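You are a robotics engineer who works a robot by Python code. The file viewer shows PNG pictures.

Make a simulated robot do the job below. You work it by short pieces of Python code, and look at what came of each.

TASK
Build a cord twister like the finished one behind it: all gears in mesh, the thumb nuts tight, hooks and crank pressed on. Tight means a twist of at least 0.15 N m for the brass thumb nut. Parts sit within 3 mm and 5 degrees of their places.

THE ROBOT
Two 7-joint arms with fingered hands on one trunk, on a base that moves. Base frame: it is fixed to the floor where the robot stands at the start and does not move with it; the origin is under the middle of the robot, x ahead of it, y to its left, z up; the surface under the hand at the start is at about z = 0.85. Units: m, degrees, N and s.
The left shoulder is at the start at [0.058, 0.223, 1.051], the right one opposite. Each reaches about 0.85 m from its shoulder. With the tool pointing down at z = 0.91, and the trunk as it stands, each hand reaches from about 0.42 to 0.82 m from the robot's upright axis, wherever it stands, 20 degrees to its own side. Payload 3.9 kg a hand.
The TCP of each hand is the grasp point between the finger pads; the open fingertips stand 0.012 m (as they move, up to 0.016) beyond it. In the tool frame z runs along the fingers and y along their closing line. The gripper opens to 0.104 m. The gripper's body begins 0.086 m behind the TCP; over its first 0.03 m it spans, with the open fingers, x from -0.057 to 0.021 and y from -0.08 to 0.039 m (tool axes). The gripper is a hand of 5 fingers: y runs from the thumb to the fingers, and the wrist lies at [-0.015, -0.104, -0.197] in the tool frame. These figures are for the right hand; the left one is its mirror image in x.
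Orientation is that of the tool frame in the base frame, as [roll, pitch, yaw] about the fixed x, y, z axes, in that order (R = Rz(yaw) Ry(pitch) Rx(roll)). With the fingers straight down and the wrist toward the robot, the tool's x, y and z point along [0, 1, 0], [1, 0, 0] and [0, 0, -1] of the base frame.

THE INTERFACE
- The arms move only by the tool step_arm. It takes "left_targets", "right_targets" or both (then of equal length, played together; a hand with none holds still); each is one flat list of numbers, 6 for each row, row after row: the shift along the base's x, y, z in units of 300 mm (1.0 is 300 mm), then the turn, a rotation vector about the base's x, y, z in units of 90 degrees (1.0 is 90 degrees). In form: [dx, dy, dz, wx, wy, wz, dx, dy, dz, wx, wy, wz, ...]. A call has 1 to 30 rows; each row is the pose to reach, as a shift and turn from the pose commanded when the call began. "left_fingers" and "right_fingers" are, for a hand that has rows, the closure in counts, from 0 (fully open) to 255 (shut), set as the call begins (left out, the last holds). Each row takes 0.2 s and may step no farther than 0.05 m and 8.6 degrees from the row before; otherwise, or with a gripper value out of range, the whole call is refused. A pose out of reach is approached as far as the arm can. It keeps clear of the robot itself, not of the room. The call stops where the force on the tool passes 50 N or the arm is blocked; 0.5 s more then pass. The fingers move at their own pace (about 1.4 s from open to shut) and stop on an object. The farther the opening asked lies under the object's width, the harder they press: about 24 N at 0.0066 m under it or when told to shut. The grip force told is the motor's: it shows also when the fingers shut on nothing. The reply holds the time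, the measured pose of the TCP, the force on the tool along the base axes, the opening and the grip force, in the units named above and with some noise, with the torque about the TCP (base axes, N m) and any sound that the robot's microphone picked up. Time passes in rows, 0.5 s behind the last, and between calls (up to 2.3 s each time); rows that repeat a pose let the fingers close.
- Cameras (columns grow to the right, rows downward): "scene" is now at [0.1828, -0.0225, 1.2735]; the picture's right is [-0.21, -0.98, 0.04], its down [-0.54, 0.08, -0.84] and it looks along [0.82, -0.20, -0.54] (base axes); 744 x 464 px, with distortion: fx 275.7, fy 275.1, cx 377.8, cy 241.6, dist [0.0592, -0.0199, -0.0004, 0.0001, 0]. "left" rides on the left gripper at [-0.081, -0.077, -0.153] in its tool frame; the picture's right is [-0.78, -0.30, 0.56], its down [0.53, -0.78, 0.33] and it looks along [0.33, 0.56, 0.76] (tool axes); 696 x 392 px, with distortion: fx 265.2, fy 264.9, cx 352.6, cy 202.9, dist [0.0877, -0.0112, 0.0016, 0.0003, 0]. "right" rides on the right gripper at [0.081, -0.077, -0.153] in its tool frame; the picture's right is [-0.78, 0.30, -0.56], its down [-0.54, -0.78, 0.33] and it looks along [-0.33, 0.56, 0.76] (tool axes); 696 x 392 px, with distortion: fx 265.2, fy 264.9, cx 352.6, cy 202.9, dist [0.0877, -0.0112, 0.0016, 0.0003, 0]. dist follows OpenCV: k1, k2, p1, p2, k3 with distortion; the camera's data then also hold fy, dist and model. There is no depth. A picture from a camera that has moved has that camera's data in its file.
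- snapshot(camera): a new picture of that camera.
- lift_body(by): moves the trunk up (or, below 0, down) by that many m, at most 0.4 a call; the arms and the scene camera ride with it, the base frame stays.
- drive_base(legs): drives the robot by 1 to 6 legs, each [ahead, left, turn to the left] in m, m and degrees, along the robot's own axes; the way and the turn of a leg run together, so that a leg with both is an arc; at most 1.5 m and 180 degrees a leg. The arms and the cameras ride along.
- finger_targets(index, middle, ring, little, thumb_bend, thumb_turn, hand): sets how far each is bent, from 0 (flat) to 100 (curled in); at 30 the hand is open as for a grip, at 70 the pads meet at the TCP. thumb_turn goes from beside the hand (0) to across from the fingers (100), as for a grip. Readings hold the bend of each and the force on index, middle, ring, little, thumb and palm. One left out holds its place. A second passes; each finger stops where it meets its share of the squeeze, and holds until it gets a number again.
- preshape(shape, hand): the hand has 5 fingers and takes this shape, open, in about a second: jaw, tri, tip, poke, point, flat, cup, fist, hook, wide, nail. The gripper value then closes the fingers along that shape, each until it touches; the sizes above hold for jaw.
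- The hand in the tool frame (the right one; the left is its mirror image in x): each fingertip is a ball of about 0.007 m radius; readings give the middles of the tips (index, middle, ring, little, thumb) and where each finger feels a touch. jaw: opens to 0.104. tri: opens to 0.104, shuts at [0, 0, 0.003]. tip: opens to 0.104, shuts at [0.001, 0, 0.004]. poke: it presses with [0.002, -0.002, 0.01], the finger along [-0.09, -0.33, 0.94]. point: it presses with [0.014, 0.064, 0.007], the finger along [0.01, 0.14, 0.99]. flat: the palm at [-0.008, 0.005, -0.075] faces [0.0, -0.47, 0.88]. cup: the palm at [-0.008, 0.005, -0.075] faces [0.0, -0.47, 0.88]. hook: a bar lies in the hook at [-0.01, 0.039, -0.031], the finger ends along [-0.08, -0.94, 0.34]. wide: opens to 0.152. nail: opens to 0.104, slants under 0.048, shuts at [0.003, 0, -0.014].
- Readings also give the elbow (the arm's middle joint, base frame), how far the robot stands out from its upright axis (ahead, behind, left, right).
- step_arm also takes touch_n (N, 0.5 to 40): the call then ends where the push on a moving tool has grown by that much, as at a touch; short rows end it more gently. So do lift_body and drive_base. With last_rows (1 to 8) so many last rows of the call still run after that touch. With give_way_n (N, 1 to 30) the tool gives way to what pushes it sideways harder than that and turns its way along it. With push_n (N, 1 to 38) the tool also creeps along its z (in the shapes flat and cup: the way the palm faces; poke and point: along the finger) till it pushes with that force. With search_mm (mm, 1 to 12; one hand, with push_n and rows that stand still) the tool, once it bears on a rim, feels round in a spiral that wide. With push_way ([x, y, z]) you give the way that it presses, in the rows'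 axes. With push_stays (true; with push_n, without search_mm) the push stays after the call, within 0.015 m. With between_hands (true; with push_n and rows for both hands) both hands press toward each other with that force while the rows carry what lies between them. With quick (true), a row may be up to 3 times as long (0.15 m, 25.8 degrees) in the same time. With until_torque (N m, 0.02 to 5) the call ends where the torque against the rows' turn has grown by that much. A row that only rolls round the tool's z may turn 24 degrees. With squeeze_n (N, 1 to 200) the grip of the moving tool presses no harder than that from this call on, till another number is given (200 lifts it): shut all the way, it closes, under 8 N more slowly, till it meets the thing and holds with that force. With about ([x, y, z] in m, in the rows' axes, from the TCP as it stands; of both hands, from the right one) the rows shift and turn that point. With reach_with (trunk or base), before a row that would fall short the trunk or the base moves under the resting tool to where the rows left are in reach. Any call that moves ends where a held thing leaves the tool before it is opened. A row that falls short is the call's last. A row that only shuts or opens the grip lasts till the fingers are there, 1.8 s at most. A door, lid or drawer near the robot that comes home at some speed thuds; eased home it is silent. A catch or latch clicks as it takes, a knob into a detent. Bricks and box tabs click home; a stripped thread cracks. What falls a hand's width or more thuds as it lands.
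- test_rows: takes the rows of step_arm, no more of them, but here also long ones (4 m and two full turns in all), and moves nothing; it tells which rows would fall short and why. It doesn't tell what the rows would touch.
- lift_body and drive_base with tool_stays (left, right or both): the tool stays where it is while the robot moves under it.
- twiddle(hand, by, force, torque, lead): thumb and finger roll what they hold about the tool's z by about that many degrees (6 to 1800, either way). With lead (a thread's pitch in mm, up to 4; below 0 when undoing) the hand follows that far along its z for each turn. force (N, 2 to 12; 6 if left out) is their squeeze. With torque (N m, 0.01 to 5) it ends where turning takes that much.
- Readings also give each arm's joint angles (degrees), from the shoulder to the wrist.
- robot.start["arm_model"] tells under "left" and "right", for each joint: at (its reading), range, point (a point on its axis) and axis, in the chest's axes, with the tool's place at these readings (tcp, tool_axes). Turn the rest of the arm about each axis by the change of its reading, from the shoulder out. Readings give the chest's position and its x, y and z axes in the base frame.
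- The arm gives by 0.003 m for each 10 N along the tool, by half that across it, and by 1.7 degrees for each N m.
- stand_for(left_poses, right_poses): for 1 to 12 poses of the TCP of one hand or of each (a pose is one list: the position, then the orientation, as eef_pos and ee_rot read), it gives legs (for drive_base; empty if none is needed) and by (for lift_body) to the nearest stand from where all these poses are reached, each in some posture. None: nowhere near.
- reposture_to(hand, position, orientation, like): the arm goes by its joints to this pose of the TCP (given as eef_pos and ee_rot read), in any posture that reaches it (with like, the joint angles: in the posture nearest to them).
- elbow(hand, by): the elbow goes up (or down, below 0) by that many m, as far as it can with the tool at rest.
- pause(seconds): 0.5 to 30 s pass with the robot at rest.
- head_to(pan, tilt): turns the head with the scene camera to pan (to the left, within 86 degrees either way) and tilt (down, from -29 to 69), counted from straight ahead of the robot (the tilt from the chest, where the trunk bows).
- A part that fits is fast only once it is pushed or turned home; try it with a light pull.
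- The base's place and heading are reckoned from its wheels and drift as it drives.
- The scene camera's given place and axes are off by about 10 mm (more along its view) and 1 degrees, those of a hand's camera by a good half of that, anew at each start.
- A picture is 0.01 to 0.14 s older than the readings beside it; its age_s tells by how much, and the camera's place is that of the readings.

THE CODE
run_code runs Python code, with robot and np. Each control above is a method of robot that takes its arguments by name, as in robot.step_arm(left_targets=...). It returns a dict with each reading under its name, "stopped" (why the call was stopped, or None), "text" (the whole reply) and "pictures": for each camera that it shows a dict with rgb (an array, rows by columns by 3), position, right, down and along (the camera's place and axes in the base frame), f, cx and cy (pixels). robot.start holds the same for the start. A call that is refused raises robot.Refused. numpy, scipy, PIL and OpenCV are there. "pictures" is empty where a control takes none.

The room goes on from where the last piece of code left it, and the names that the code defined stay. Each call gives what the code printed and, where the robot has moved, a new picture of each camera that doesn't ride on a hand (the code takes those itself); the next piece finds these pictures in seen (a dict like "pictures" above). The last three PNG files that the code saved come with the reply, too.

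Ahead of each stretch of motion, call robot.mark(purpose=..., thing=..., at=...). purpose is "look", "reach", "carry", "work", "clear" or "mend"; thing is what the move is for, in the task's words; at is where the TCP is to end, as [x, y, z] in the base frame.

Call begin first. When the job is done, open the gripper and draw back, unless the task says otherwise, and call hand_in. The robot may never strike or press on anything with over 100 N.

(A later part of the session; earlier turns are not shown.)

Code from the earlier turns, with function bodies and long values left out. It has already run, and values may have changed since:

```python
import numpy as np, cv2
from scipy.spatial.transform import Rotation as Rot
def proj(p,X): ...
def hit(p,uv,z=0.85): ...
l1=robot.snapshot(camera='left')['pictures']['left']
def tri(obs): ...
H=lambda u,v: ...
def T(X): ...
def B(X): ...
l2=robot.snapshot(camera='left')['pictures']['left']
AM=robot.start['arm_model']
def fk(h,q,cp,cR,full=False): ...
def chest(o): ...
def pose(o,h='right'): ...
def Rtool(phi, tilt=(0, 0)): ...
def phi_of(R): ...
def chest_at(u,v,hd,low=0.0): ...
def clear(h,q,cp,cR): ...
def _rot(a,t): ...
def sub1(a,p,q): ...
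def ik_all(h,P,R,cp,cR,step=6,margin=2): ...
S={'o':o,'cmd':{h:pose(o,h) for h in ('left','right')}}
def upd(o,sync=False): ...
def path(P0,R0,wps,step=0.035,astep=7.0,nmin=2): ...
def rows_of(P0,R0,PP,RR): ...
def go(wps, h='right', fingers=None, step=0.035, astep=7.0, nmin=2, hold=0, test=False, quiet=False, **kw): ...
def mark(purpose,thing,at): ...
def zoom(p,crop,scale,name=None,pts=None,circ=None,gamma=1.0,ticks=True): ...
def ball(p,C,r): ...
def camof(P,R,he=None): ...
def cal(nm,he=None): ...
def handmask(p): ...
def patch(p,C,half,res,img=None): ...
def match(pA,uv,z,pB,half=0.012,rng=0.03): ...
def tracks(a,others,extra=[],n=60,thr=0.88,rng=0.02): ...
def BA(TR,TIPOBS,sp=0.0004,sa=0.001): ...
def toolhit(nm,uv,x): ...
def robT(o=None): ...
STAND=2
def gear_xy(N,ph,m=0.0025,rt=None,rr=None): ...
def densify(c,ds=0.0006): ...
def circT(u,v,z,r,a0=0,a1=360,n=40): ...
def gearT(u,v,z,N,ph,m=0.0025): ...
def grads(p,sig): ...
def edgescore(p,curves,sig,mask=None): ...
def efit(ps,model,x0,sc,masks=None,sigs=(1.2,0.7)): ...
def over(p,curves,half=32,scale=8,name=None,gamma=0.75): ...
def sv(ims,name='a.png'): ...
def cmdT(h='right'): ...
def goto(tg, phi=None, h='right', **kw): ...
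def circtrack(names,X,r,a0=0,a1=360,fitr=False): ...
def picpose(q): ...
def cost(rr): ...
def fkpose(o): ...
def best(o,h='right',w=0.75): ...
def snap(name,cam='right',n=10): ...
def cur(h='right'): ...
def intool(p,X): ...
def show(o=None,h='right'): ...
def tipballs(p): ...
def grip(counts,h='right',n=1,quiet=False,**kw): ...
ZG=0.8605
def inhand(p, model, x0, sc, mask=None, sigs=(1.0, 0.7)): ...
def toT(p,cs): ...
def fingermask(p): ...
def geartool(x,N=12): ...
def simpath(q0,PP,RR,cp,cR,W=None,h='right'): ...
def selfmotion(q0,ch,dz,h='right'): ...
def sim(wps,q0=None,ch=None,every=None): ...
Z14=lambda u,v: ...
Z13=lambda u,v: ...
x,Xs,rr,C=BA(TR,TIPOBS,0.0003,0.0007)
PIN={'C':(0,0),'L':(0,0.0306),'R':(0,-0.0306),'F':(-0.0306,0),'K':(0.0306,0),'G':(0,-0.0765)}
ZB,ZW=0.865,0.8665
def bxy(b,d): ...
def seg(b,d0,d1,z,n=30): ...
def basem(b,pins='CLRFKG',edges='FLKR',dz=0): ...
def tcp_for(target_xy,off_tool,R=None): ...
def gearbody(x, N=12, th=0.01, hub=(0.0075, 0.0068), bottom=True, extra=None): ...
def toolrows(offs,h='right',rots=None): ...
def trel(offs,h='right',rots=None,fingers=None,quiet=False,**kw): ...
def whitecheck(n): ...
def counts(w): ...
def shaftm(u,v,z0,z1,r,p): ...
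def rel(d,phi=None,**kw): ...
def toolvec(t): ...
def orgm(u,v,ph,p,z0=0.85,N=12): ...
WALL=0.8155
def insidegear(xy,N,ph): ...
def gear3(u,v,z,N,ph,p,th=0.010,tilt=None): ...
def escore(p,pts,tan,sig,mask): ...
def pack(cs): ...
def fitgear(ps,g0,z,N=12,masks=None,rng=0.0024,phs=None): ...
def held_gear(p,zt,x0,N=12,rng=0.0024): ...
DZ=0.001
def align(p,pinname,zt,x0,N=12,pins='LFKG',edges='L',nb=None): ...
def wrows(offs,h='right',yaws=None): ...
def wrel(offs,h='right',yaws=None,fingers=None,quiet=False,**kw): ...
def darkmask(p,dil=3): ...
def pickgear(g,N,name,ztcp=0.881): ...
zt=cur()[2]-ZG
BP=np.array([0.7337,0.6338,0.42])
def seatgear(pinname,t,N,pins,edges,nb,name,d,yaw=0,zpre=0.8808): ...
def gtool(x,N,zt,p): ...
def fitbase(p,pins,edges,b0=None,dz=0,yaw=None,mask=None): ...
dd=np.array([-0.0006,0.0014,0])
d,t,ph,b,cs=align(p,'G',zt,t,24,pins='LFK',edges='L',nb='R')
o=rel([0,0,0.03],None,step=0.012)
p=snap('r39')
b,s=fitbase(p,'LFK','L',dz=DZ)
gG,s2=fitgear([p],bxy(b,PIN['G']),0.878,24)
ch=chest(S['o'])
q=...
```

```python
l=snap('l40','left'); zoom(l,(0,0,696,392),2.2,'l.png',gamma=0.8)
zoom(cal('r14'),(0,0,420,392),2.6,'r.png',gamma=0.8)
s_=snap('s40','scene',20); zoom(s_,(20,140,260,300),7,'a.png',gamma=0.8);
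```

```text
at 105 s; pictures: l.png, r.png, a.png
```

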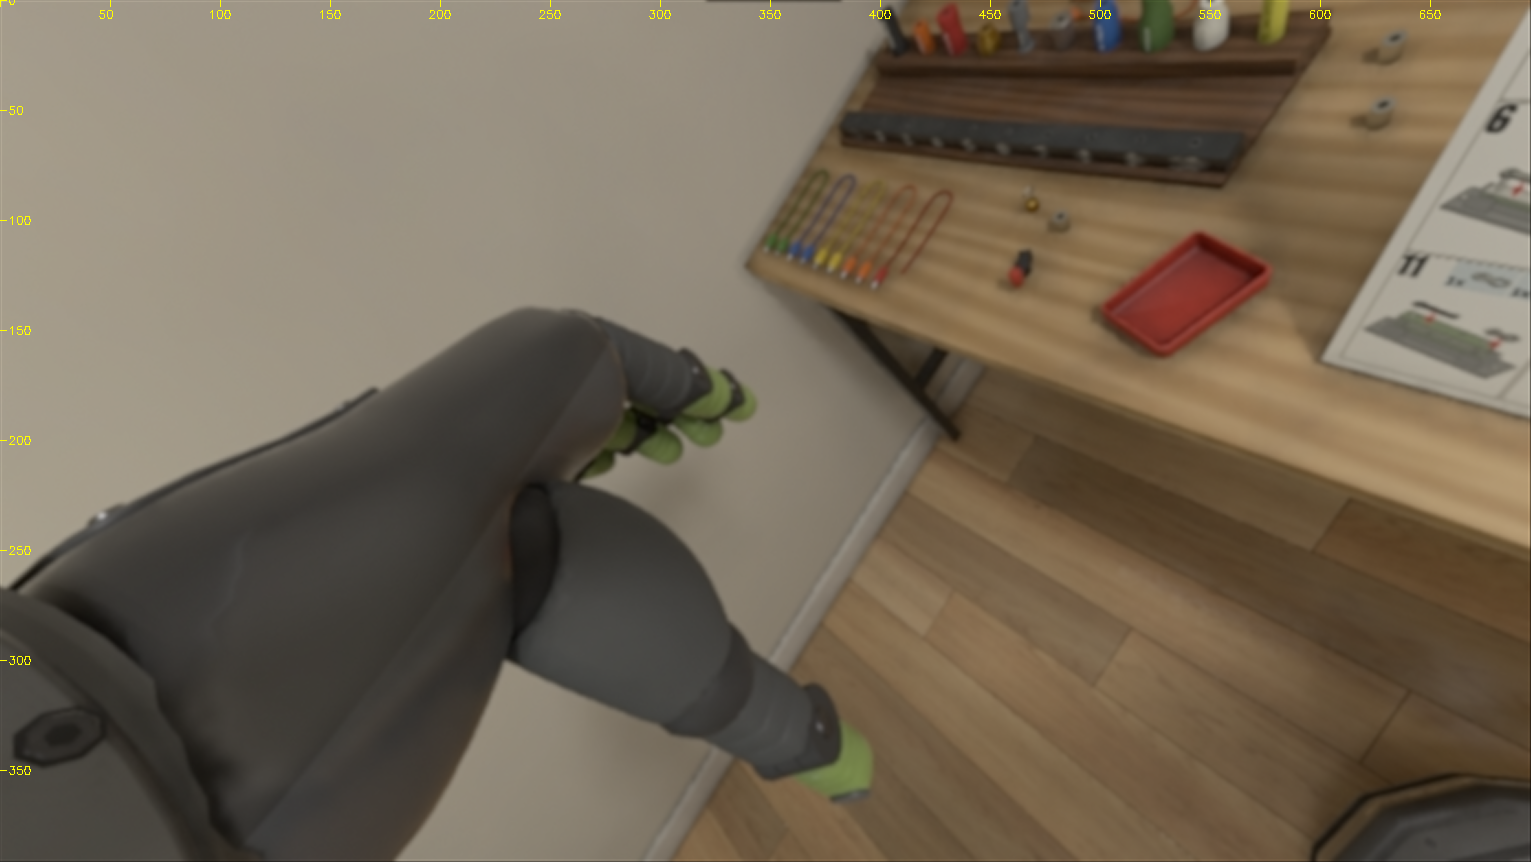

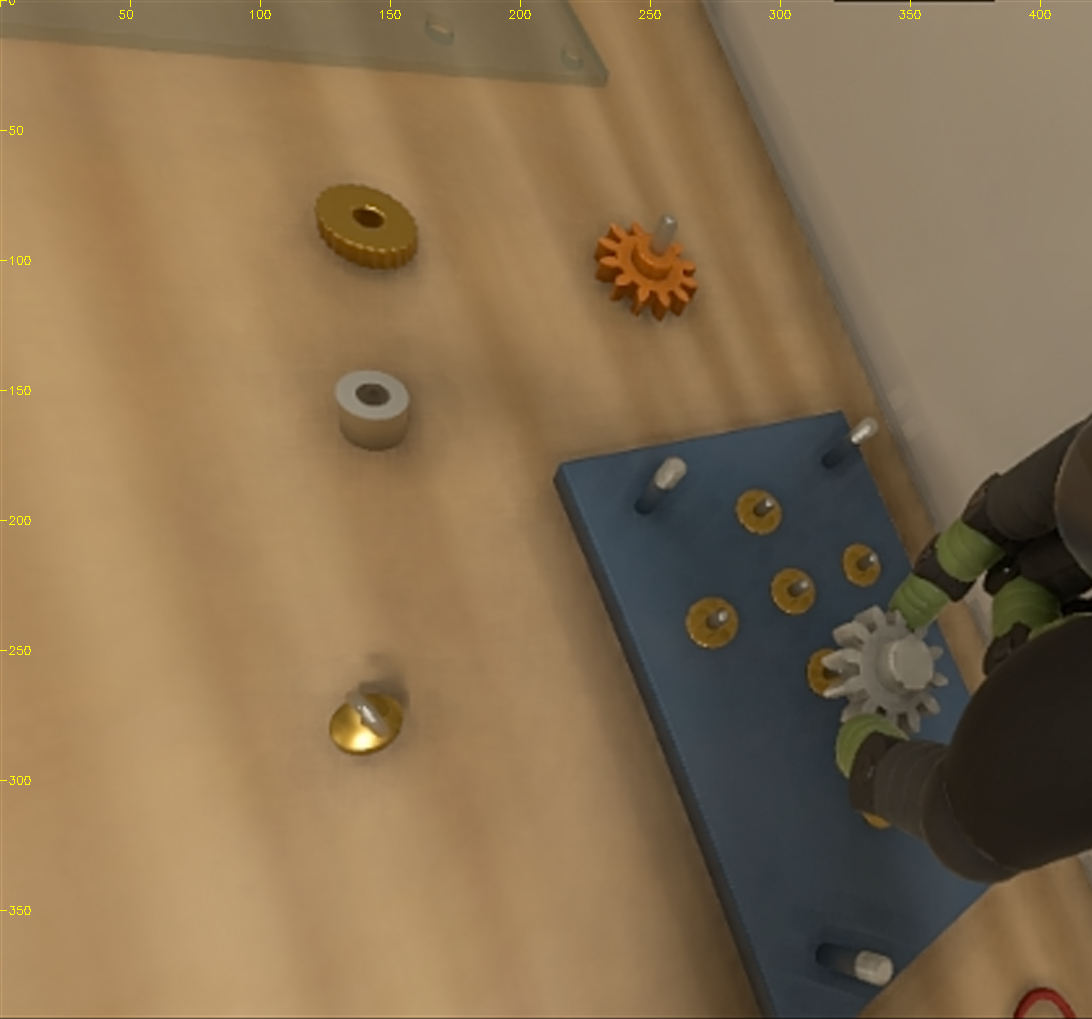

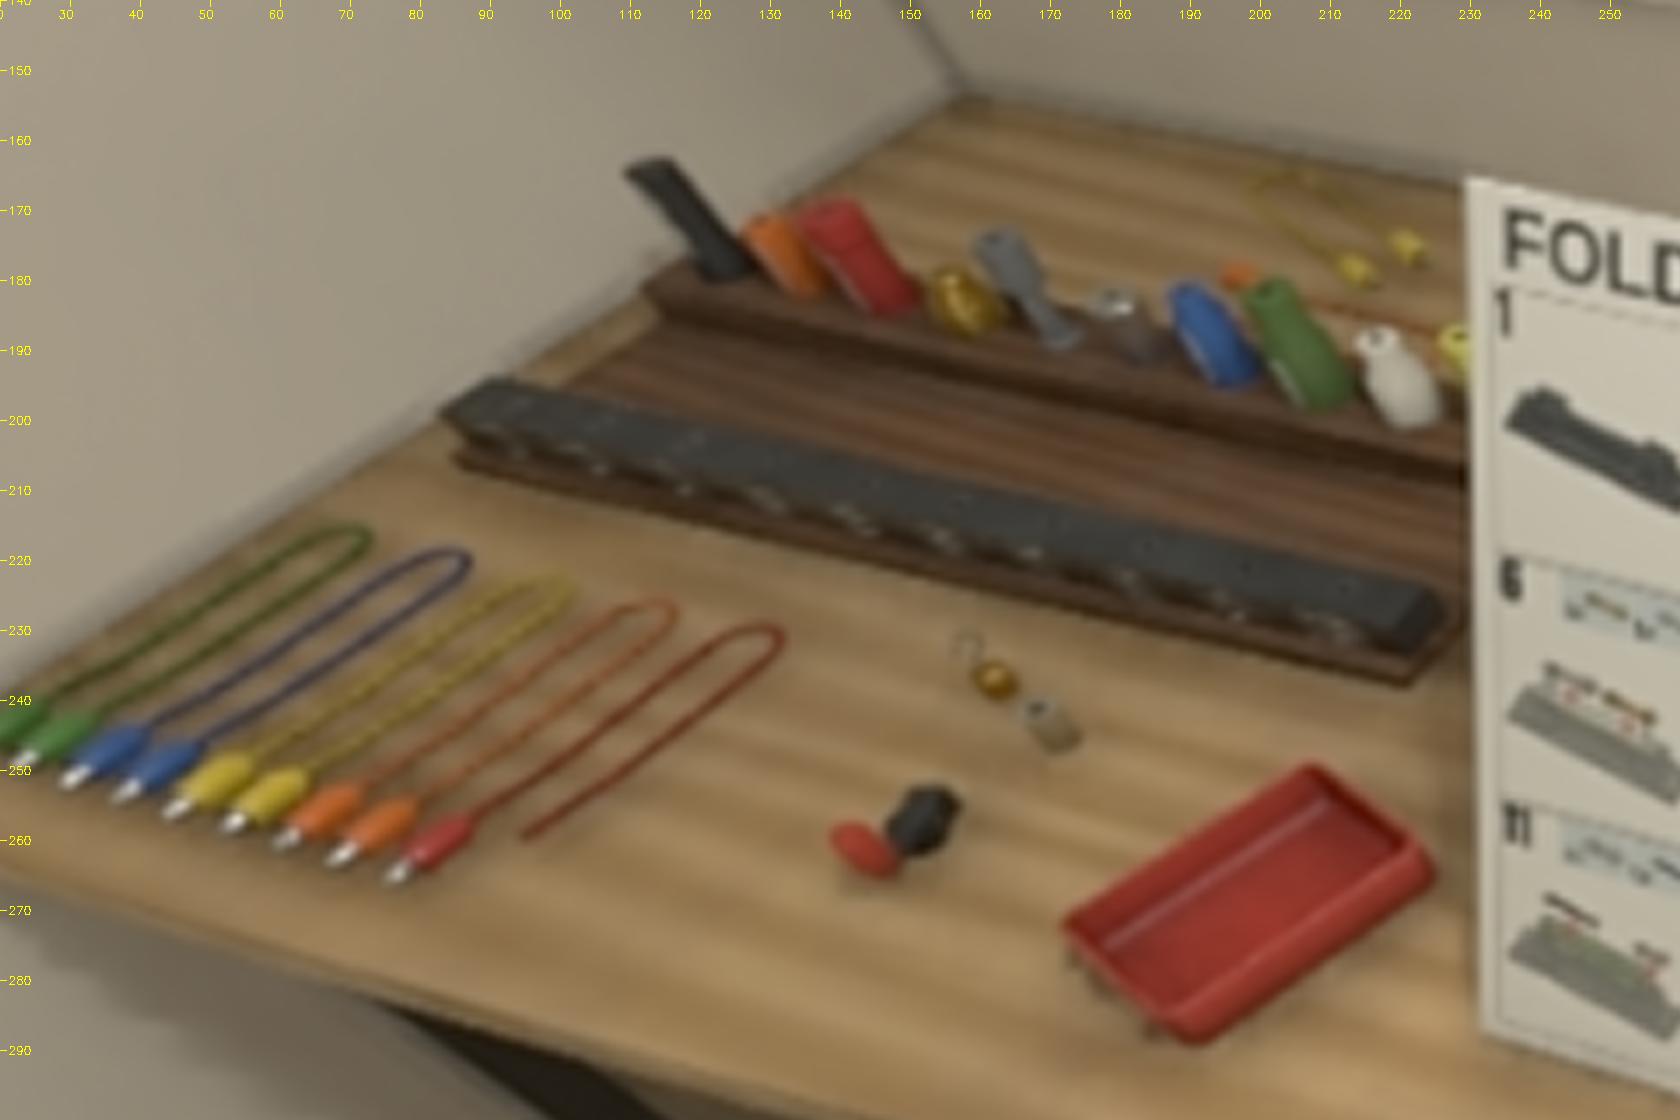

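```python
ODO={0:x[6:9] if False else np.array([0.0012,-0.0045,0.0007]),1:np.array([0.0023,-0.003,0.0046])}
def odo(p,st):
    p=dict(p); s=ODO[st]; Rz=_rot(np.array([0,0,1.]),s[2]); p['position']=Rz@p['position']+np.r_[s[:2],0]
    for k in('right','down','along'): p[k]=Rz@p[k]
    return p
R1,R2=odo(cal('r1'),0),odo(cal('r2'),1)
TRc,e=tri([(R1,H(347,97)),(R2,H(538,521))]); print('TR',T(TRc),e)
BRc=T(hit(R2,H(267,634),0.852)[0]); BLc=T(hit(R2,H(143,203),0.852)[0]); print(BRc,BLc,T(hit(R1,H(122,286),0.852)[0]),'TL',T(hit(R2,H(355,10),TRc[2])[0]))
print('foot',T(hit(R1,H(377,277),0.852)[0]),'prop bottom',T(hit(R1,H(343,211),0.852)[0]))
for nm,uv,z in [('S1',H(529,336),0.868),('S2',H(427,143),0.868),('N2',H(522,297),0.858),('N3',H(490,146),0.858),('N4',H(491,40),0.858),('H2',H(534,397),0.86),('H3',H(487,114),0.858),('or3',H(576,300),0.86),('or4',H(483,74),0.86),('knob',H(520,219),0.866),('rackKR',H(432,112),0.852)]: print(nm,T(hit(R2,uv,z)[0]).round(4))
L=lambda u,v:(u/2.2,v/2.2)
for nm,uv,z in [('S2',L(1395,42),0.868),('S4',L(1383,108),0.868),('S3',L(1060,217),0.868),('H4',L(1031,204),0.858),('crank',L(1024,262),0.86),('rackFR',L(1224,185),0.852),('rackKR',L(1330,28),0.875),('cardBL',L(1323,360),0.852)]: print('left cam',nm,T(hit(l,uv,z)[0]).round(4))
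X,e=tri([(R2,H(409,41)),(l1,H(780,215))]) if False else (None,None)
X,e=tri([(R2,H(409,41)),(odo(l2,1),H(774,213))]); print('yellow top',T(X),e)
X,e=tri([(R2,H(393,14)),(odo(l2,1),H(748,222))]); print('white top',T(X),e)
zoom(cal('r1'),(40,20,220,170),6,'a.png',gamma=0.8);
```

```text
TR [0.47844254 0.48927033 1.11343029] [array([-0.5,  0.1]), array([ 0.4, -0.2])]
[0.32790881 0.49666454 0.852     ] [0.34890332 0.91505641 0.852     ] [0.32771543 0.49588793 0.852     ] TL [0.49816551 0.90632947 1.11343029]
foot [0.51818231 0.48713071 0.852     ] prop bottom [0.51320187 0.57158959 0.852     ]
S1 [0.6419 0.7201 0.868 ]
S2 [0.6166 0.9966 0.868 ]
N2 [0.6589 0.7794 0.858 ]
N3 [0.7039 1.0087 0.858 ]
N4 [0.7768 1.1907 0.858 ]
H2 [0.6206 0.6417 0.86  ]
H3 [0.7199 1.0607 0.858 ]
or3 [0.7328 0.7647 0.86  ]
or4 [0.739  1.1255 0.86  ]
knob [0.6975 0.89   0.866 ]
rackKR [0.6472 1.0581 0.852 ]
left cam S2 [0.6191 1.0056 0.868 ]
left cam S4 [0.5591 0.9842 0.868 ]
left cam S3 [0.4289 1.1743 0.868 ]
left cam H4 [0.4451 1.22   0.858 ]
left cam crank [0.3764 1.1853 0.86  ]
left cam rackFR [0.4929 1.0583 0.852 ]
left cam rackKR [0.6296 1.0528 0.875 ]
left cam cardBL [0.3514 0.9196 0.852 ]
yellow top [0.62057602 1.08394419 0.93403884] [array([ 0.7, -1.8]), array([1.1, 1.3])]
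white top [0.62228938 1.13305662 0.92101984] [array([ 0.7, -2.1]), array([1.2, 1.3])]
at 105 s; pictures: a.png
```

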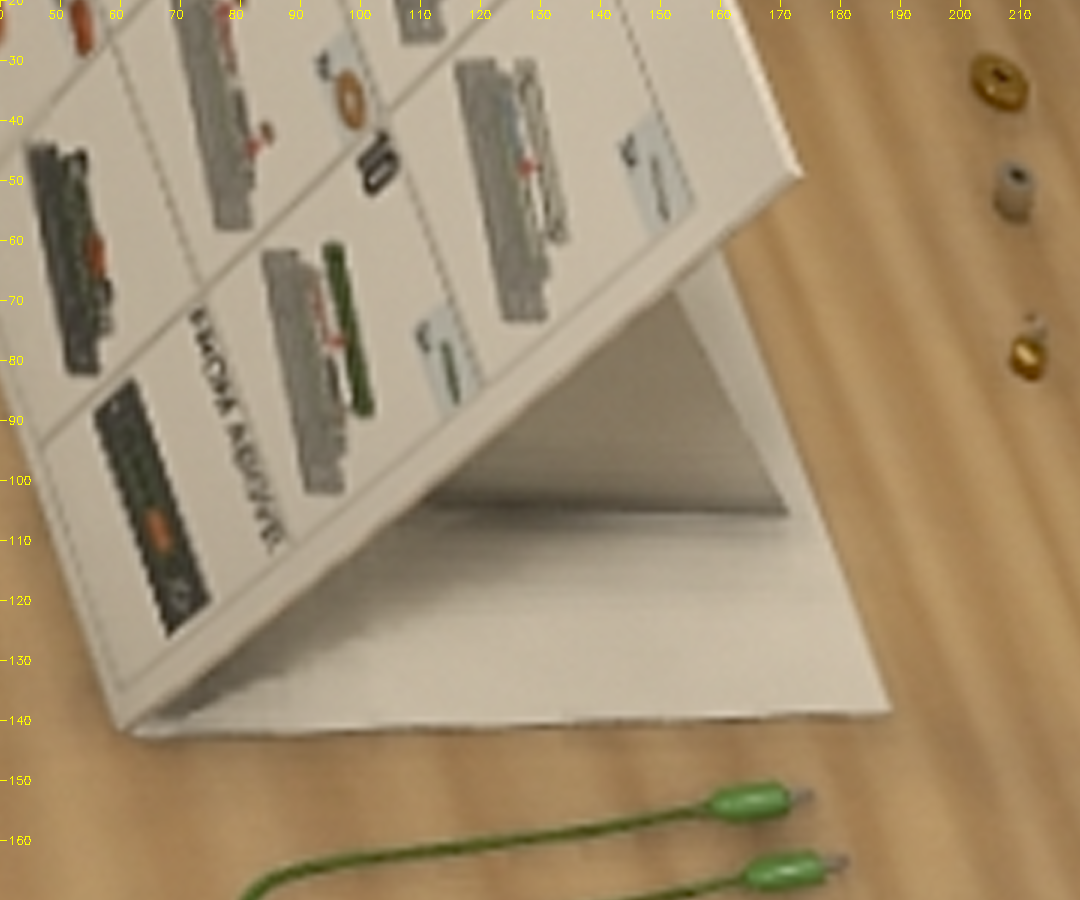

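```python
from scipy.spatial import cKDTree
CARD=np.array([[0.328,0.496,0.85],[0.349,0.917,0.85],[0.500,0.910,1.116],[0.479,0.488,1.116]])
_s,_t=np.meshgrid(np.linspace(0,1,60),np.linspace(0,1,40)); _s=_s.ravel()[:,None]; _t=_t.ravel()[:,None]
CARDP=(CARD[0]*(1-_s)+CARD[1]*_s)*(1-_t)+(CARD[3]*(1-_s)+CARD[2]*_s)*_t
fins=[np.linspace([0.515+du,v,0.85],[0.45+du,v,1.06],25) for v,du in ((0.572,0),(0.835,0.013))]
rack=[np.linspace([0.62,v,0.86],[0.62,v,0.945],10) for v in np.arange(1.075,1.5,0.012)]+[np.array([[u,v,0.885] for u in np.arange(0.485,0.65,0.012) for v in np.arange(1.05,1.5,0.012)])]
fin_tw=[np.array([[u,v,0.93] for u in np.arange(0.6,0.70,0.012) for v in np.arange(0.29,0.455,0.012)])]
OBS=np.vstack([CARDP]+fins+rack+fin_tw); TREE=cKDTree(OBS)
HS=[((0,0.02,0.003),0.009),((0,-0.02,0.003),0.009),((0,0.03,-0.03),0.012),((0,-0.033,-0.02),0.012),((0,-0.035,-0.05),0.02),((-0.01,0.022,-0.05),0.016),((-0.04,0.018,-0.055),0.018),((0.005,0.022,-0.08),0.02),((-0.04,0.015,-0.085),0.02)]
def clear(h,q,cp,cR):
    P,R,pts,axs=fk(h,q,cp,cR,True); L=lambda v:T(P+np.array(v)@R.T); pts=T(pts); out={}
    segs={'upper':(pts[1],pts[3],0.06),'fore':(pts[3],pts[5],0.05),'hand':(pts[5],L([-0.015,-0.015,-0.085]),0.043),'cam':(L([0.0,-0.08,-0.16]),L([0.084,-0.082,-0.16]),0.024)}; wl=9
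    for k,(a,b,r) in segs.items():
        X=np.linspace(a,b,18); out[k]=round(float(TREE.query(X)[0].min()-r),3); wl=min(wl,WALL-X[:,0].max()-r) if k!='hand' else min(wl,WALL-a[0]-r)
    X=L([s[0] for s in HS]); out['fing']=round(float((TREE.query(X)[0]-[s[1] for s in HS]).min()),3); out['wall']=round(wl,3)
    return out,pts[3].round(3)
def okq(q): return -144<q[2]<-15 and q[0]>0 and q[5]>14 and -160<q[4]<-30 and abs(q[6])<165 and 22<q[3]<138
def bestq(tg,R,ch):
    Sx=[q for q in ik_all('right',B(tg),R,*ch,step=8) if okq(q)]
    if not Sx: return None
    sc=[min(clear('right',q,*ch)[0].values()) for q in Sx]; i=int(np.argmax(sc)); return sc[i],Sx[i]
TG=[('KL',(0.770,0.677,0.89),(0,)),('FR',(0.698,0.532,0.89),(20,)),('KR',(0.77,0.532,0.89),(0,)),('H2',(0.62,0.642,0.862),(60,90)),('or3',(0.733,0.765,0.88),(20,40)),('plate',(0.6975,0.89,0.865),(30,60,90)),('S2',(0.617,0.997,0.866),(60,90)),('S4',(0.556,0.978,0.866),(90,120)),('or4',(0.739,1.125,0.88),(20,50)),('N4',(0.775,1.19,0.862),(0,)),('S3',(0.428,1.16,0.866),(30,60,90))]
for st in [(0,0.6,61),(0.0,0.75,61),(0.04,0.55,75),(0.04,0.7,75),(0.04,0.8,75),(0.04,0.9,75),(0.04,0.7,90),(0.04,0.85,90),(0.04,1.0,90)]:
    ch=chest_at(*st); s=''
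    for nm,tg,phs in TG:
        r=[(bestq(tg,Rtool(ph),ch),ph) for ph in phs]; r=[(a[0],ph) for a,ph in r if a]
        s+=' %s:%s'%(nm,'%.0f@%d'%(max(r)[0]*1e3,max(r)[1]) if r else '-')
    print(st,s)
```

```text
(0, 0.6, 61)  KL:76@0 FR:38@20 KR:60@0 H2:48@90 or3:70@40 plate:32@30 S2:-2@90 S4:-3@120 or4:- N4:- S3:20@60
(0.0, 0.75, 61)  KL:66@0 FR:26@20 KR:59@0 H2:17@90 or3:41@20 plate:51@90 S2:16@60 S4:33@120 or4:- N4:- S3:21@30
(0.04, 0.55, 75)  KL:82@0 FR:38@20 KR:60@0 H2:48@90 or3:78@20 plate:73@60 S2:17@60 S4:33@120 or4:- N4:- S3:20@60
(0.04, 0.7, 75)  KL:100@0 FR:34@20 KR:60@0 H2:37@90 or3:92@40 plate:83@60 S2:17@60 S4:33@120 or4:59@50 N4:- S3:21@30
(0.04, 0.8, 75)  KL:91@0 FR:- KR:49@0 H2:13@90 or3:70@20 plate:66@60 S2:17@60 S4:33@120 or4:66@50 N4:29@0 S3:22@90
(0.04, 0.9, 75)  KL:56@0 FR:-55@20 KR:40@0 H2:-8@90 or3:40@20 plate:53@90 S2:17@60 S4:33@120 or4:66@50 N4:68@0 S3:21@30
(0.04, 0.7, 90)  KL:100@0 FR:- KR:60@0 H2:- or3:74@20 plate:81@60 S2:17@60 S4:33@120 or4:66@50 N4:- S3:21@60
(0.04, 0.85, 90)  KL:63@0 FR:- KR:- H2:- or3:- plate:53@90 S2:17@60 S4:33@120 or4:66@50 N4:68@0 S3:21@30
(0.04, 1.0, 90)  KL:- FR:- KR:- H2:- or3:-58@40 plate:- S2:14@90 S4:22@120 or4:66@50 N4:68@0 S3:-
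at 105 s; pictures: none, as the robot has not moved
```

```python
def simdrive(q0,st0,st1,stay=True):
    ch0=chest_at(*st0); P,R=fk('right',q0,*ch0); u_,_,v_=np.linalg.svd(R); R=u_@v_; q=np.array(q0,float); worst=(9,''); Q=[]; lim=np.array(AM['right']['range']); err=0
    for a in np.linspace(0,1,25)[1:]:
        ch=chest_at(*(np.array(st0)*(1-a)+np.array(st1)*a))
        if stay: q=simpath(q,[P],[R],*ch)[-1]; err=max(err,np.linalg.norm(fk('right',q,*ch)[0]-P))
        c,el=clear('right',q,*ch); worst=min(worst,(min(c.values()),min(c,key=c.get))); Q.append(q)
    Q=np.array(Q); mg=np.minimum(Q-lim[:,0],lim[:,1]-Q).min(0); P,R=fk('right',q,*ch)
    print('  drive end',q.round(0),'tcp',T(P).round(3),'phi %.0f'%phi_of(R),'elbow',el,'worst',worst,'err %.3f'%err,'margin j%d %.0f'%(mg.argmin()+1,mg.min()),'min|q6| %.0f'%np.abs(Q[:,5]).min()); return q
A=robT(); A2=(0,0.17,61); Bs=(0.04,0.70,75); print(A)
q=sim([((0.715,0.52,0.985),20),((0.60,0.37,1.0),35)])
q=simdrive(q,A,A2)
for ph in (40,55,70):
    print(ph); q2=sim([((0.42,0.375,0.95),ph),((0.365,0.393,0.90),ph),((0.365,0.393,0.88),ph)],q,chest_at(*A2))
q2=sim([((0.42,0.375,0.95),55),((0.365,0.393,0.90),55),((0.365,0.393,0.88),55)],q,chest_at(*A2))
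q3=sim([((0.37,0.39,0.93),55),((0.52,0.37,1.0),45),((0.68,0.44,1.0),30)],q2,chest_at(*A2))
for st in ((0.02,0.5,70),(0.04,0.6,75),Bs):
    print(st); q4=simdrive(q3,A2,st); q5=sim([((0.7035,0.62,0.96),30),((0.7035,0.634,0.897),30)],q4,chest_at(*st))
```

```text
(-0.0015793501759555073, 0.4341175021270413, 61.0)
  end [  66.  123.  -91.  125. -120.   35. -133.] elbow [0.378 0.064 1.325] worst (0.052, 'cam') err 0.000 margin j4 19 min|q6| 35 maxdq 4
  drive end [  73.   76.  -81.  109. -131.   67. -112.] tcp [0.597 0.374 1.002] phi 35 elbow [ 0.519 -0.     1.233] worst (0.06, 'fing') err 0.000 margin j4 19 min|q6| 37
40
  end [  57.   53.  -93.  127. -160.   87.  -77.] elbow [0.505 0.107 1.143] worst (0.06, 'fing') err 0.000 margin j5 4 min|q6| 68 maxdq 4
55
  end [  57.   58.  -92.  128. -161.   74.  -91.] elbow [0.511 0.079 1.154] worst (0.06, 'fing') err 0.000 margin j5 3 min|q6| 67 maxdq 4
70
  end [  56.   63.  -92.  127. -159.   60. -106.] elbow [0.515 0.056 1.166] worst (0.06, 'fing') err 0.000 margin j5 5 min|q6| 56 maxdq 4
  end [  57.   58.  -92.  128. -161.   74.  -91.] elbow [0.511 0.079 1.154] worst (0.06, 'fing') err 0.000 margin j5 3 min|q6| 67 maxdq 4
  end [  76.   62.  -80.   81. -127.   64. -122.] elbow [0.526 0.081 1.219] worst (0.056, 'cam') err 0.000 margin j5 5 min|q6| 64 maxdq 6
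(0.02, 0.5, 70)
  drive end [  65.  130.  -95.  115. -113.   29. -137.] tcp [0.68 0.44 1.  ] phi 30 elbow [0.419 0.176 1.341] worst (0.058, 'fing') err 0.000 margin j2 17 min|q6| 29
  end [  64.   93.  -96.   98. -137.   40. -103.] elbow [0.543 0.324 1.255] worst (0.058, 'fing') err 0.000 margin j2 19 min|q6| 32 maxdq 4
(0.04, 0.6, 75)
  drive end [  52.  145. -109.  113.  -82.    6. -169.] tcp [0.679 0.445 0.996] phi 29 elbow [0.4   0.299 1.412] worst (0.054, 'fing') err 0.006 margin j2 2 min|q6| 6
  end [ -32.  123.  -55.  109.  -34.  -31. -171.] elbow [0.558 0.571 1.391] worst (0.054, 'fing') err 0.000 margin j7 1 min|q6| 6 maxdq 15
(0.04, 0.7, 75)
  drive end [  29.  136. -126.   98. -113.  -36. -128.] tcp [0.68 0.44 1.  ] phi 30 elbow [0.46  0.476 1.448] worst (0.045, 'fing') err 0.025 margin j7 2 min|q6| 1
  end [   2.  117.  -89.  107.  -53.  -28. -171.] elbow [0.548 0.57  1.389] worst (0.058, 'fing') err 0.000 margin j7 1 min|q6| 6 maxdq 17
at 105 s; pictures: none, as the robot has not moved
```

```python
def fam(tg,ph,st,minc=0.02):
    ch=chest_at(*st); R=ph if isinstance(ph,np.ndarray) else Rtool(ph)
    for q in ik_all('right',B(tg),R,*ch,step=8):
        if q[2]<0 and q[5]>0 and q[0]>-10:
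            c,el=clear('right',q,*ch)
            if min(c['upper'],c['fore'])>minc: print('    ',q.round(0),'up %.3f fore %.3f'%(c['upper'],c['fore']),el)
for st in ((0.03,0.66,62),(0.04,0.66,72)):
    print(st)
    for nm,tg,ph in (('KR',(0.77,0.532,0.89),0),('F',(0.7035,0.634,0.9),20),('or4',(0.739,1.125,0.88),45)):
        print(nm); fam(tg,ph,st)
```

```text
(0.03, 0.66, 62)
KR
     [   0.  106.  -60.   91. -145.   22.  -65.] up 0.142 fore 0.096 [0.518 0.423 1.335]
     [  19.  104.  -73.   91. -140.   26.  -77.] up 0.136 fore 0.090 [0.509 0.4   1.319]
     [  42.  103.  -89.   91. -136.   30.  -86.] up 0.129 fore 0.085 [0.5   0.379 1.3  ]
     [  65.  104. -106.   91. -135.   34.  -94.] up 0.123 fore 0.078 [0.489 0.362 1.279]
     [  85.  106. -119.   91. -135.   38. -101.] up 0.116 fore 0.072 [0.478 0.348 1.255]
     [ 100.  109. -128.   91. -135.   42. -108.] up 0.109 fore 0.065 [0.467 0.337 1.23 ]
     [ 112.  113. -133.   91. -136.   47. -114.] up 0.102 fore 0.058 [0.456 0.331 1.203]
     [ 121.  117. -136.   91. -138.   51. -120.] up 0.095 fore 0.051 [0.445 0.329 1.176]
     [ 129.  121. -137.   91. -140.   55. -125.] up 0.090 fore 0.045 [0.434 0.331 1.149]
     [ 136.  125. -137.   91. -142.   58. -131.] up 0.084 fore 0.040 [0.424 0.336 1.122]
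     [ 143.  129. -136.   91. -144.   62. -136.] up 0.076 fore 0.035 [0.415 0.346 1.095]
     [ 148.  133. -135.   91. -147.   65. -142.] up 0.066 fore 0.030 [0.407 0.36  1.071]
     [ 154.  136. -133.   91. -151.   68. -147.] up 0.052 fore 0.024 [0.4   0.377 1.048]
F
     [   2.  106.  -53.  106. -154.   27.  -72.] up 0.143 fore 0.063 [0.517 0.423 1.336]
     [  23.  103.  -68.  106. -148.   31.  -84.] up 0.133 fore 0.059 [0.51  0.399 1.315]
     [  50.  102.  -90.  106. -144.   34.  -94.] up 0.123 fore 0.054 [0.5   0.378 1.29 ]
     [  78.  103. -112.  106. -141.   38. -103.] up 0.113 fore 0.045 [0.49  0.361 1.263]
     [  99.  106. -127.  106. -140.   43. -111.] up 0.104 fore 0.034 [0.478 0.349 1.235]
     [ 113.  110. -135.  106. -139.   47. -118.] up 0.095 fore 0.023 [0.466 0.34  1.205]
or4
(0.04, 0.66, 72)
KR
     [  40.  114. -103.   96. -155.   21.  -59.] up 0.143 fore 0.099 [0.525 0.433 1.342]
     [  53.  115. -110.   96. -147.   24.  -73.] up 0.135 fore 0.093 [0.513 0.409 1.326]
     [  65.  117. -115.   96. -142.   28.  -84.] up 0.127 fore 0.086 [0.501 0.388 1.307]
     [  76.  120. -119.   96. -139.   32.  -94.] up 0.119 fore 0.078 [0.488 0.371 1.285]
     [  85.  123. -121.   96. -137.   36. -102.] up 0.110 fore 0.070 [0.475 0.357 1.261]
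     [  94.  126. -123.   96. -136.   40. -109.] up 0.102 fore 0.061 [0.462 0.347 1.235]
     [ 102.  129. -123.   96. -137.   45. -116.] up 0.094 fore 0.053 [0.45  0.341 1.207]
     [ 109.  132. -123.   96. -138.   49. -122.] up 0.086 fore 0.045 [0.438 0.34  1.179]
     [ 116.  135. -123.   96. -139.   53. -128.] up 0.080 fore 0.037 [0.426 0.342 1.151]
     [ 123.  138. -122.   96. -141.   57. -134.] up 0.074 fore 0.031 [0.416 0.349 1.123]
     [ 129.  141. -120.   96. -143.   61. -139.] up 0.065 fore 0.026 [0.407 0.359 1.096]
     [ 136.  144. -118.   96. -145.   64. -145.] up 0.054 fore 0.022 [0.399 0.374 1.07 ]
F
     [  43.  114.  -97.  111. -162.   27.  -69.] up 0.143 fore 0.064 [0.522 0.429 1.342]
     [  57.  116. -106.  111. -154.   30.  -82.] up 0.132 fore 0.060 [0.511 0.405 1.32 ]
     [  71.  118. -113.  111. -149.   33.  -93.] up 0.121 fore 0.054 [0.499 0.384 1.296]
     [  83.  120. -119.  111. -145.   37. -103.] up 0.110 fore 0.045 [0.486 0.367 1.268]
     [  93.  124. -122.  111. -142.   41. -112.] up 0.099 fore 0.033 [0.472 0.355 1.239]
or4
at 105 s; pictures: none, as the robot has not moved
```

```python
def drive_to(u,v,hd=None,stay=False,quiet=False):
    global STAND
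    u0,v0,h0=robT(); hd=h0 if hd is None else hd; dl=np.radians(hd-h0); a=np.radians(h0)+dl/2; d=np.array([u-u0,v-v0])/np.sinc(dl/2/np.pi)
    leg=[float(np.cos(a)*d[0]+np.sin(a)*d[1]),float(-np.sin(a)*d[0]+np.cos(a)*d[1]),float(hd-h0)]; t0=S['o']['t']
    o=upd(robot.drive_base(legs=[leg],**({'tool_stays':'right'} if stay else {}))); S['cmd']={h:best(o,h,0.5) for h in('left','right')}; STAND+=1
    print('robot',np.round(robT(),3),'took %.1f'%(o['t']-t0))
    if not quiet or o['stopped']: show()
    return o
def show(o=None,h='right'):
    o=o or S['o']; P,R=best(o,h); c,el=clear(h,o[h+'_joint angles'],*chest(o))
    print('pos',T(P).round(4),'read',(T(pose(o,h)[0]-P)*1e3).round(1),'cmd',(T(S['cmd'][h][0]-P)*1e3).round(1),'phi %.1f'%phi_of(R),'z',T(R[:,2])[:2].round(3),'F',T(o[h+'_wrist_force']).round(1),'M',T(o[h+'_moment']).round(2),'open',o[h+'_opening'],'ff',o[h+'_finger forces'])
    print('  q',np.round(o[h+'_joint angles']).astype(int).tolist(),'clr',min(c.values()),min(c,key=c.get),'elb',el,'t',o['t'])
    if o.get('stopped'): print('  STOPPED:',o['stopped'][:110])
    for ln in o['text'].split('\n'):
        if ln.split(':')[0] not in o: print('  >>',ln)
    for k in o:
        if 'sound' in k or 'heard' in k: print('  SOUND',o[k])
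mark('reach','an orange gear',(0.365,0.393,0.881))
o=go([((0.715,0.52,0.985),20),((0.60,0.37,1.0),35)],fingers=counts(0.02))
o=drive_to(0.0,0.17,stay=True)
w=[((0.43,0.375,0.95),50),((0.366,0.392,0.903),55)]
sim(w)
o=go(w)
p=snap('r41'); g,s=fitgear([p],(0.365,0.393),ZG,12,rng=0.0056); t=intool(p,(g[0],g[1],0.876)); print(g,s,t)
zoom(p,(250,190,400,340),5,'a.png',circ=[proj(p,B(c)) for c in orgm(*g,p)],gamma=0.7);
```

```text
pos [0.5998 0.3712 1.0018] read [ 1.7  1.  -0.7] cmd [ 0.2 -1.2 -1.8] phi 34.9 z [-0.006  0.001] F [-0.2 -0.5 -0.5] M [ 0.02  0.03 -0.01] open 0.0169 ff [0.0, 0.1, 0.1, 0.0, 0.1, 0.0]
  q [66, 123, -90, 124, -119, 36, -134] clr 0.06 fing elb [0.378 0.063 1.323] t 107.7
robot [-0.001  0.171 61.2  ] took 5.8
pos [0.5971 0.3745 1.0014] read [ 0.1  1.6 -0.7] cmd [ 0.   0.5 -0.2] phi 35.0 z [-0.004 -0.   ] F [-0.1  0.  -0.7] M [-0.01  0.02 -0.01] open 0.0169 ff [0.1, 0.0, 0.0, 0.0, 0.0, 0.0]
  q [73, 76, -81, 108, -130, 67, -113] clr 0.06 fing elb [0.519 0.    1.232] t 113.5
  end [  60.   59.  -91.  130. -158.   75.  -92.] elbow [0.514 0.075 1.165] worst (0.058, 'fing') err 0.000 margin j5 6 min|q6| 67 maxdq 4
pos [0.3694 0.3934 0.9038] read [ 0.5  0.9 -1.2] cmd [-3.4 -1.4 -0.8] phi 54.9 z [0.001 0.   ] F [-0.4  0.5  0.1] M [ 0.02 -0.01  0.  ] open 0.0169 ff [0.0, 0.0, 0.1, 0.0, 0.0, 0.0]
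  q [60, 60, -91, 130, -158, 75, -92] clr 0.062 fing elb [0.514 0.074 1.166] t 116.4
[ 0.36713381  0.39697689 22.31333495] 0.5543760516345423 [0.00392555 0.00158188 0.02776168]
at 116 s; pictures: scene, a.png
```

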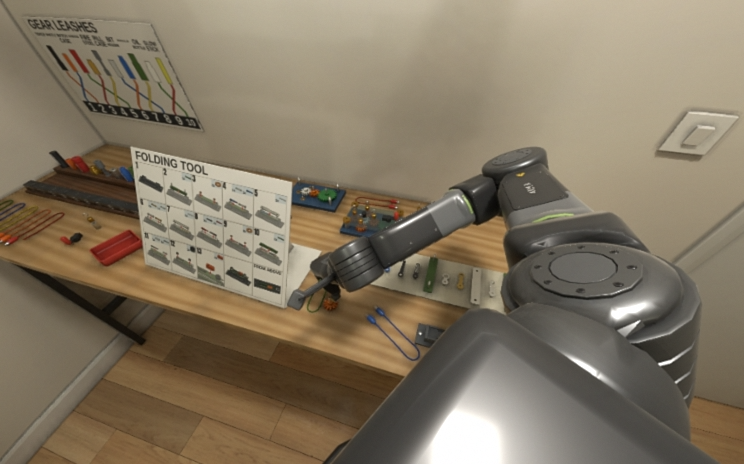

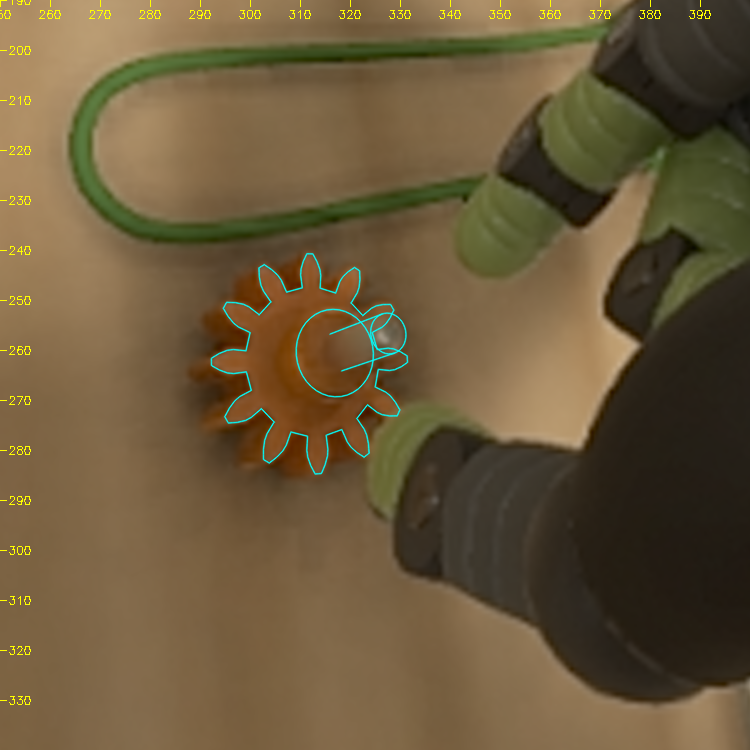

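```python
g,ok,p=pickgear(g,12,('r41','r42','r43'))
```

```text
pos [0.3646 0.3953 0.881 ] read [ 0.1  1.  -0.4] cmd [-0.5  0.2 -0.8] phi 54.9 z [ 0.    -0.002] F [-0.1 -0.1 -0.5] M [-0.01  0.04 -0.01] open 0.0169 ff [0.1, 0.1, 0.0, 0.0, 0.1, 0.0]
  q [57, 58, -92, 128, -161, 74, -91] clr 0.059 fing elb [0.51  0.08  1.154] t 117.9
[ 0.36653694  0.39671231 22.83218581] 0.44885655313632195 [-0.00071346  0.00228307  0.00502042]
pos [0.3668 0.3974 0.8823] read [-0.2 -0.2 -1.7] cmd [-0.4 -0.5 -2.1] phi 54.9 z [0.002 0.   ] F [-0.   0.5  0. ] M [ 0.02 -0.02  0.03] open 0.0001 ff [4.8, 0.0, 0.0, 0.0, 4.7, 0.1]
  q [57, 58, -92, 127, -160, 74, -91] clr 0.056 fing elb [0.51  0.081 1.155] t 119.6
[[0.0009, 0.0059, 0.0045], [-0.0096, -0.0037, -0.0539], [-0.0252, -0.0069, -0.0623], [-0.036, -0.0068, -0.068], [-0.0001, -0.0095, 0.003]] [[0.0024, 0.0007, 0.0051], None, None, None, [0.0009, -0.0052, 0.002]]
at 120 s; pictures: scene, a.png
```

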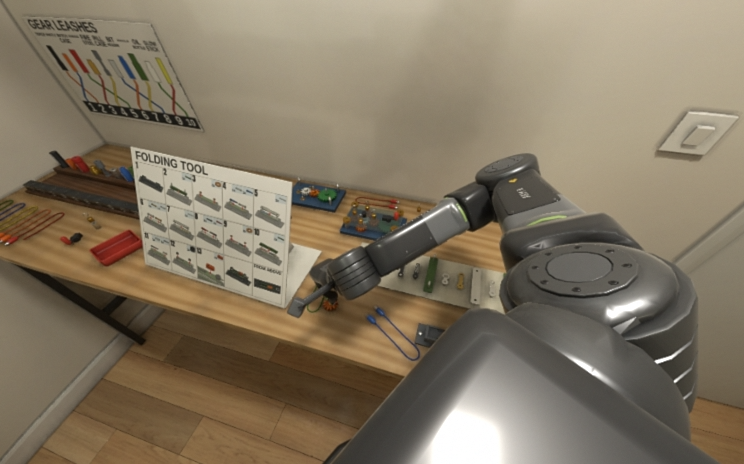

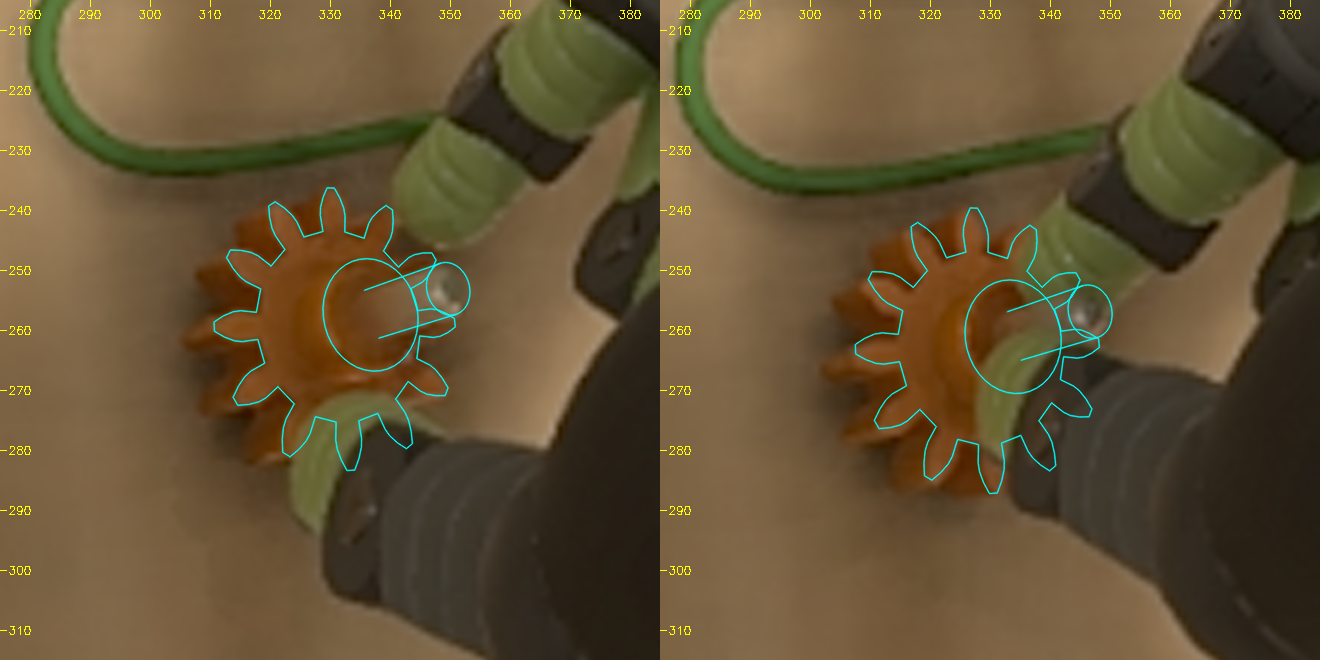

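```python
zt=0.8812-ZG
t,ph,s,cv=held_gear(p,zt,(0.001,-0.001)); print(t,ph,s)
phiF=phi_of(p['pose'][1])+(19.0-ph+15)%30-15-30; print(phiF)
tg=bxy(BP,PIN['F']); c=cur(); B1=(0.03,0.5,70)
mark('carry','an orange gear',(*tg,0.898))
o=go([((c[0],c[1]-0.002,0.91),None),((0.40,0.38,0.95),52),((0.52,0.37,1.0),45),((0.68,0.44,1.0),30)],step=0.03)
simdrive(o['right_joint angles'],robT(),B1)
o=drive_to(*B1,stay=True); print(o.get('right_touch'))
p=snap('r44')
def findbase(p,pins,edges,rng=0.012,mask=None):
    c=[(edgescore(p,basem([BP[0]+du,BP[1]+dv,BP[2]],pins,edges,DZ),1.2,mask),du,dv) for du in np.arange(-rng,rng,0.0015) for dv in np.arange(-rng,rng,0.0015)]; _,du,dv=max(c)
    return efit([p],lambda x,p:basem(x,pins,edges,DZ),[BP[0]+du,BP[1]+dv,BP[2]],[6e-4,6e-4,0.4],[mask])
b,s=findbase(p,'LFK','LKR'); print(b,s)
zoom(p,(130,10,400,290),4,'a.png',circ=[proj(p,B(c)) for c in basem(b,'LFK','LKRF',DZ)],gamma=0.7);
```

```text
[ 0.00049324 -0.00138203  0.0207003 ] 26.143003672494228 0.44580076841190636
17.733989346180977
pos [0.6781 0.4397 1.0013] read [ 0.6  1.5 -0.9] cmd [ 1.9  0.3 -1.3] phi 30.3 z [ 0.004 -0.002] F [ 0.1  0.6 -0.3] M [-0.01  0.03 -0.05] open 0.0001 ff [4.5, 0.1, 0.1, 0.0, 4.5, 0.0]
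  q [76, 62, -81, 82, -127, 64, -122] clr 0.06 fing elb [0.525 0.079 1.219] t 123.2
  drive end [  66.  132.  -95.  118. -115.   31. -135.] tcp [0.677 0.444 1.006] phi 31 elbow [0.421 0.169 1.338] worst (0.064, 'fing') err 0.000 margin j2 15 min|q6| 31
robot [ 0.029  0.501 69.8  ] took 7.3
pos [0.678  0.4412 0.9998] read [0.7 1.2 0.3] cmd [0.2 0.4 0.1] phi 30.5 z [-0.001  0.005] F [ 0.9  0.5 -0.3] M [ 0.02  0.01 -0.02] open 0.0002 ff [5.1, 0.1, 0.0, 0.0, 5.0, 0.1]
  q [65, 131, -95, 118, -116, 30, -134] clr 0.058 fing elb [0.427 0.169 1.342] t 130.5
[[0.0016, 0.0016, 0.0037], None, None, None, [0.0005, -0.0051, 0.003]]
[0.73166636 0.63700684 0.91833858] 0.5276006777780351
at 130 s; pictures: scene, a.png
```

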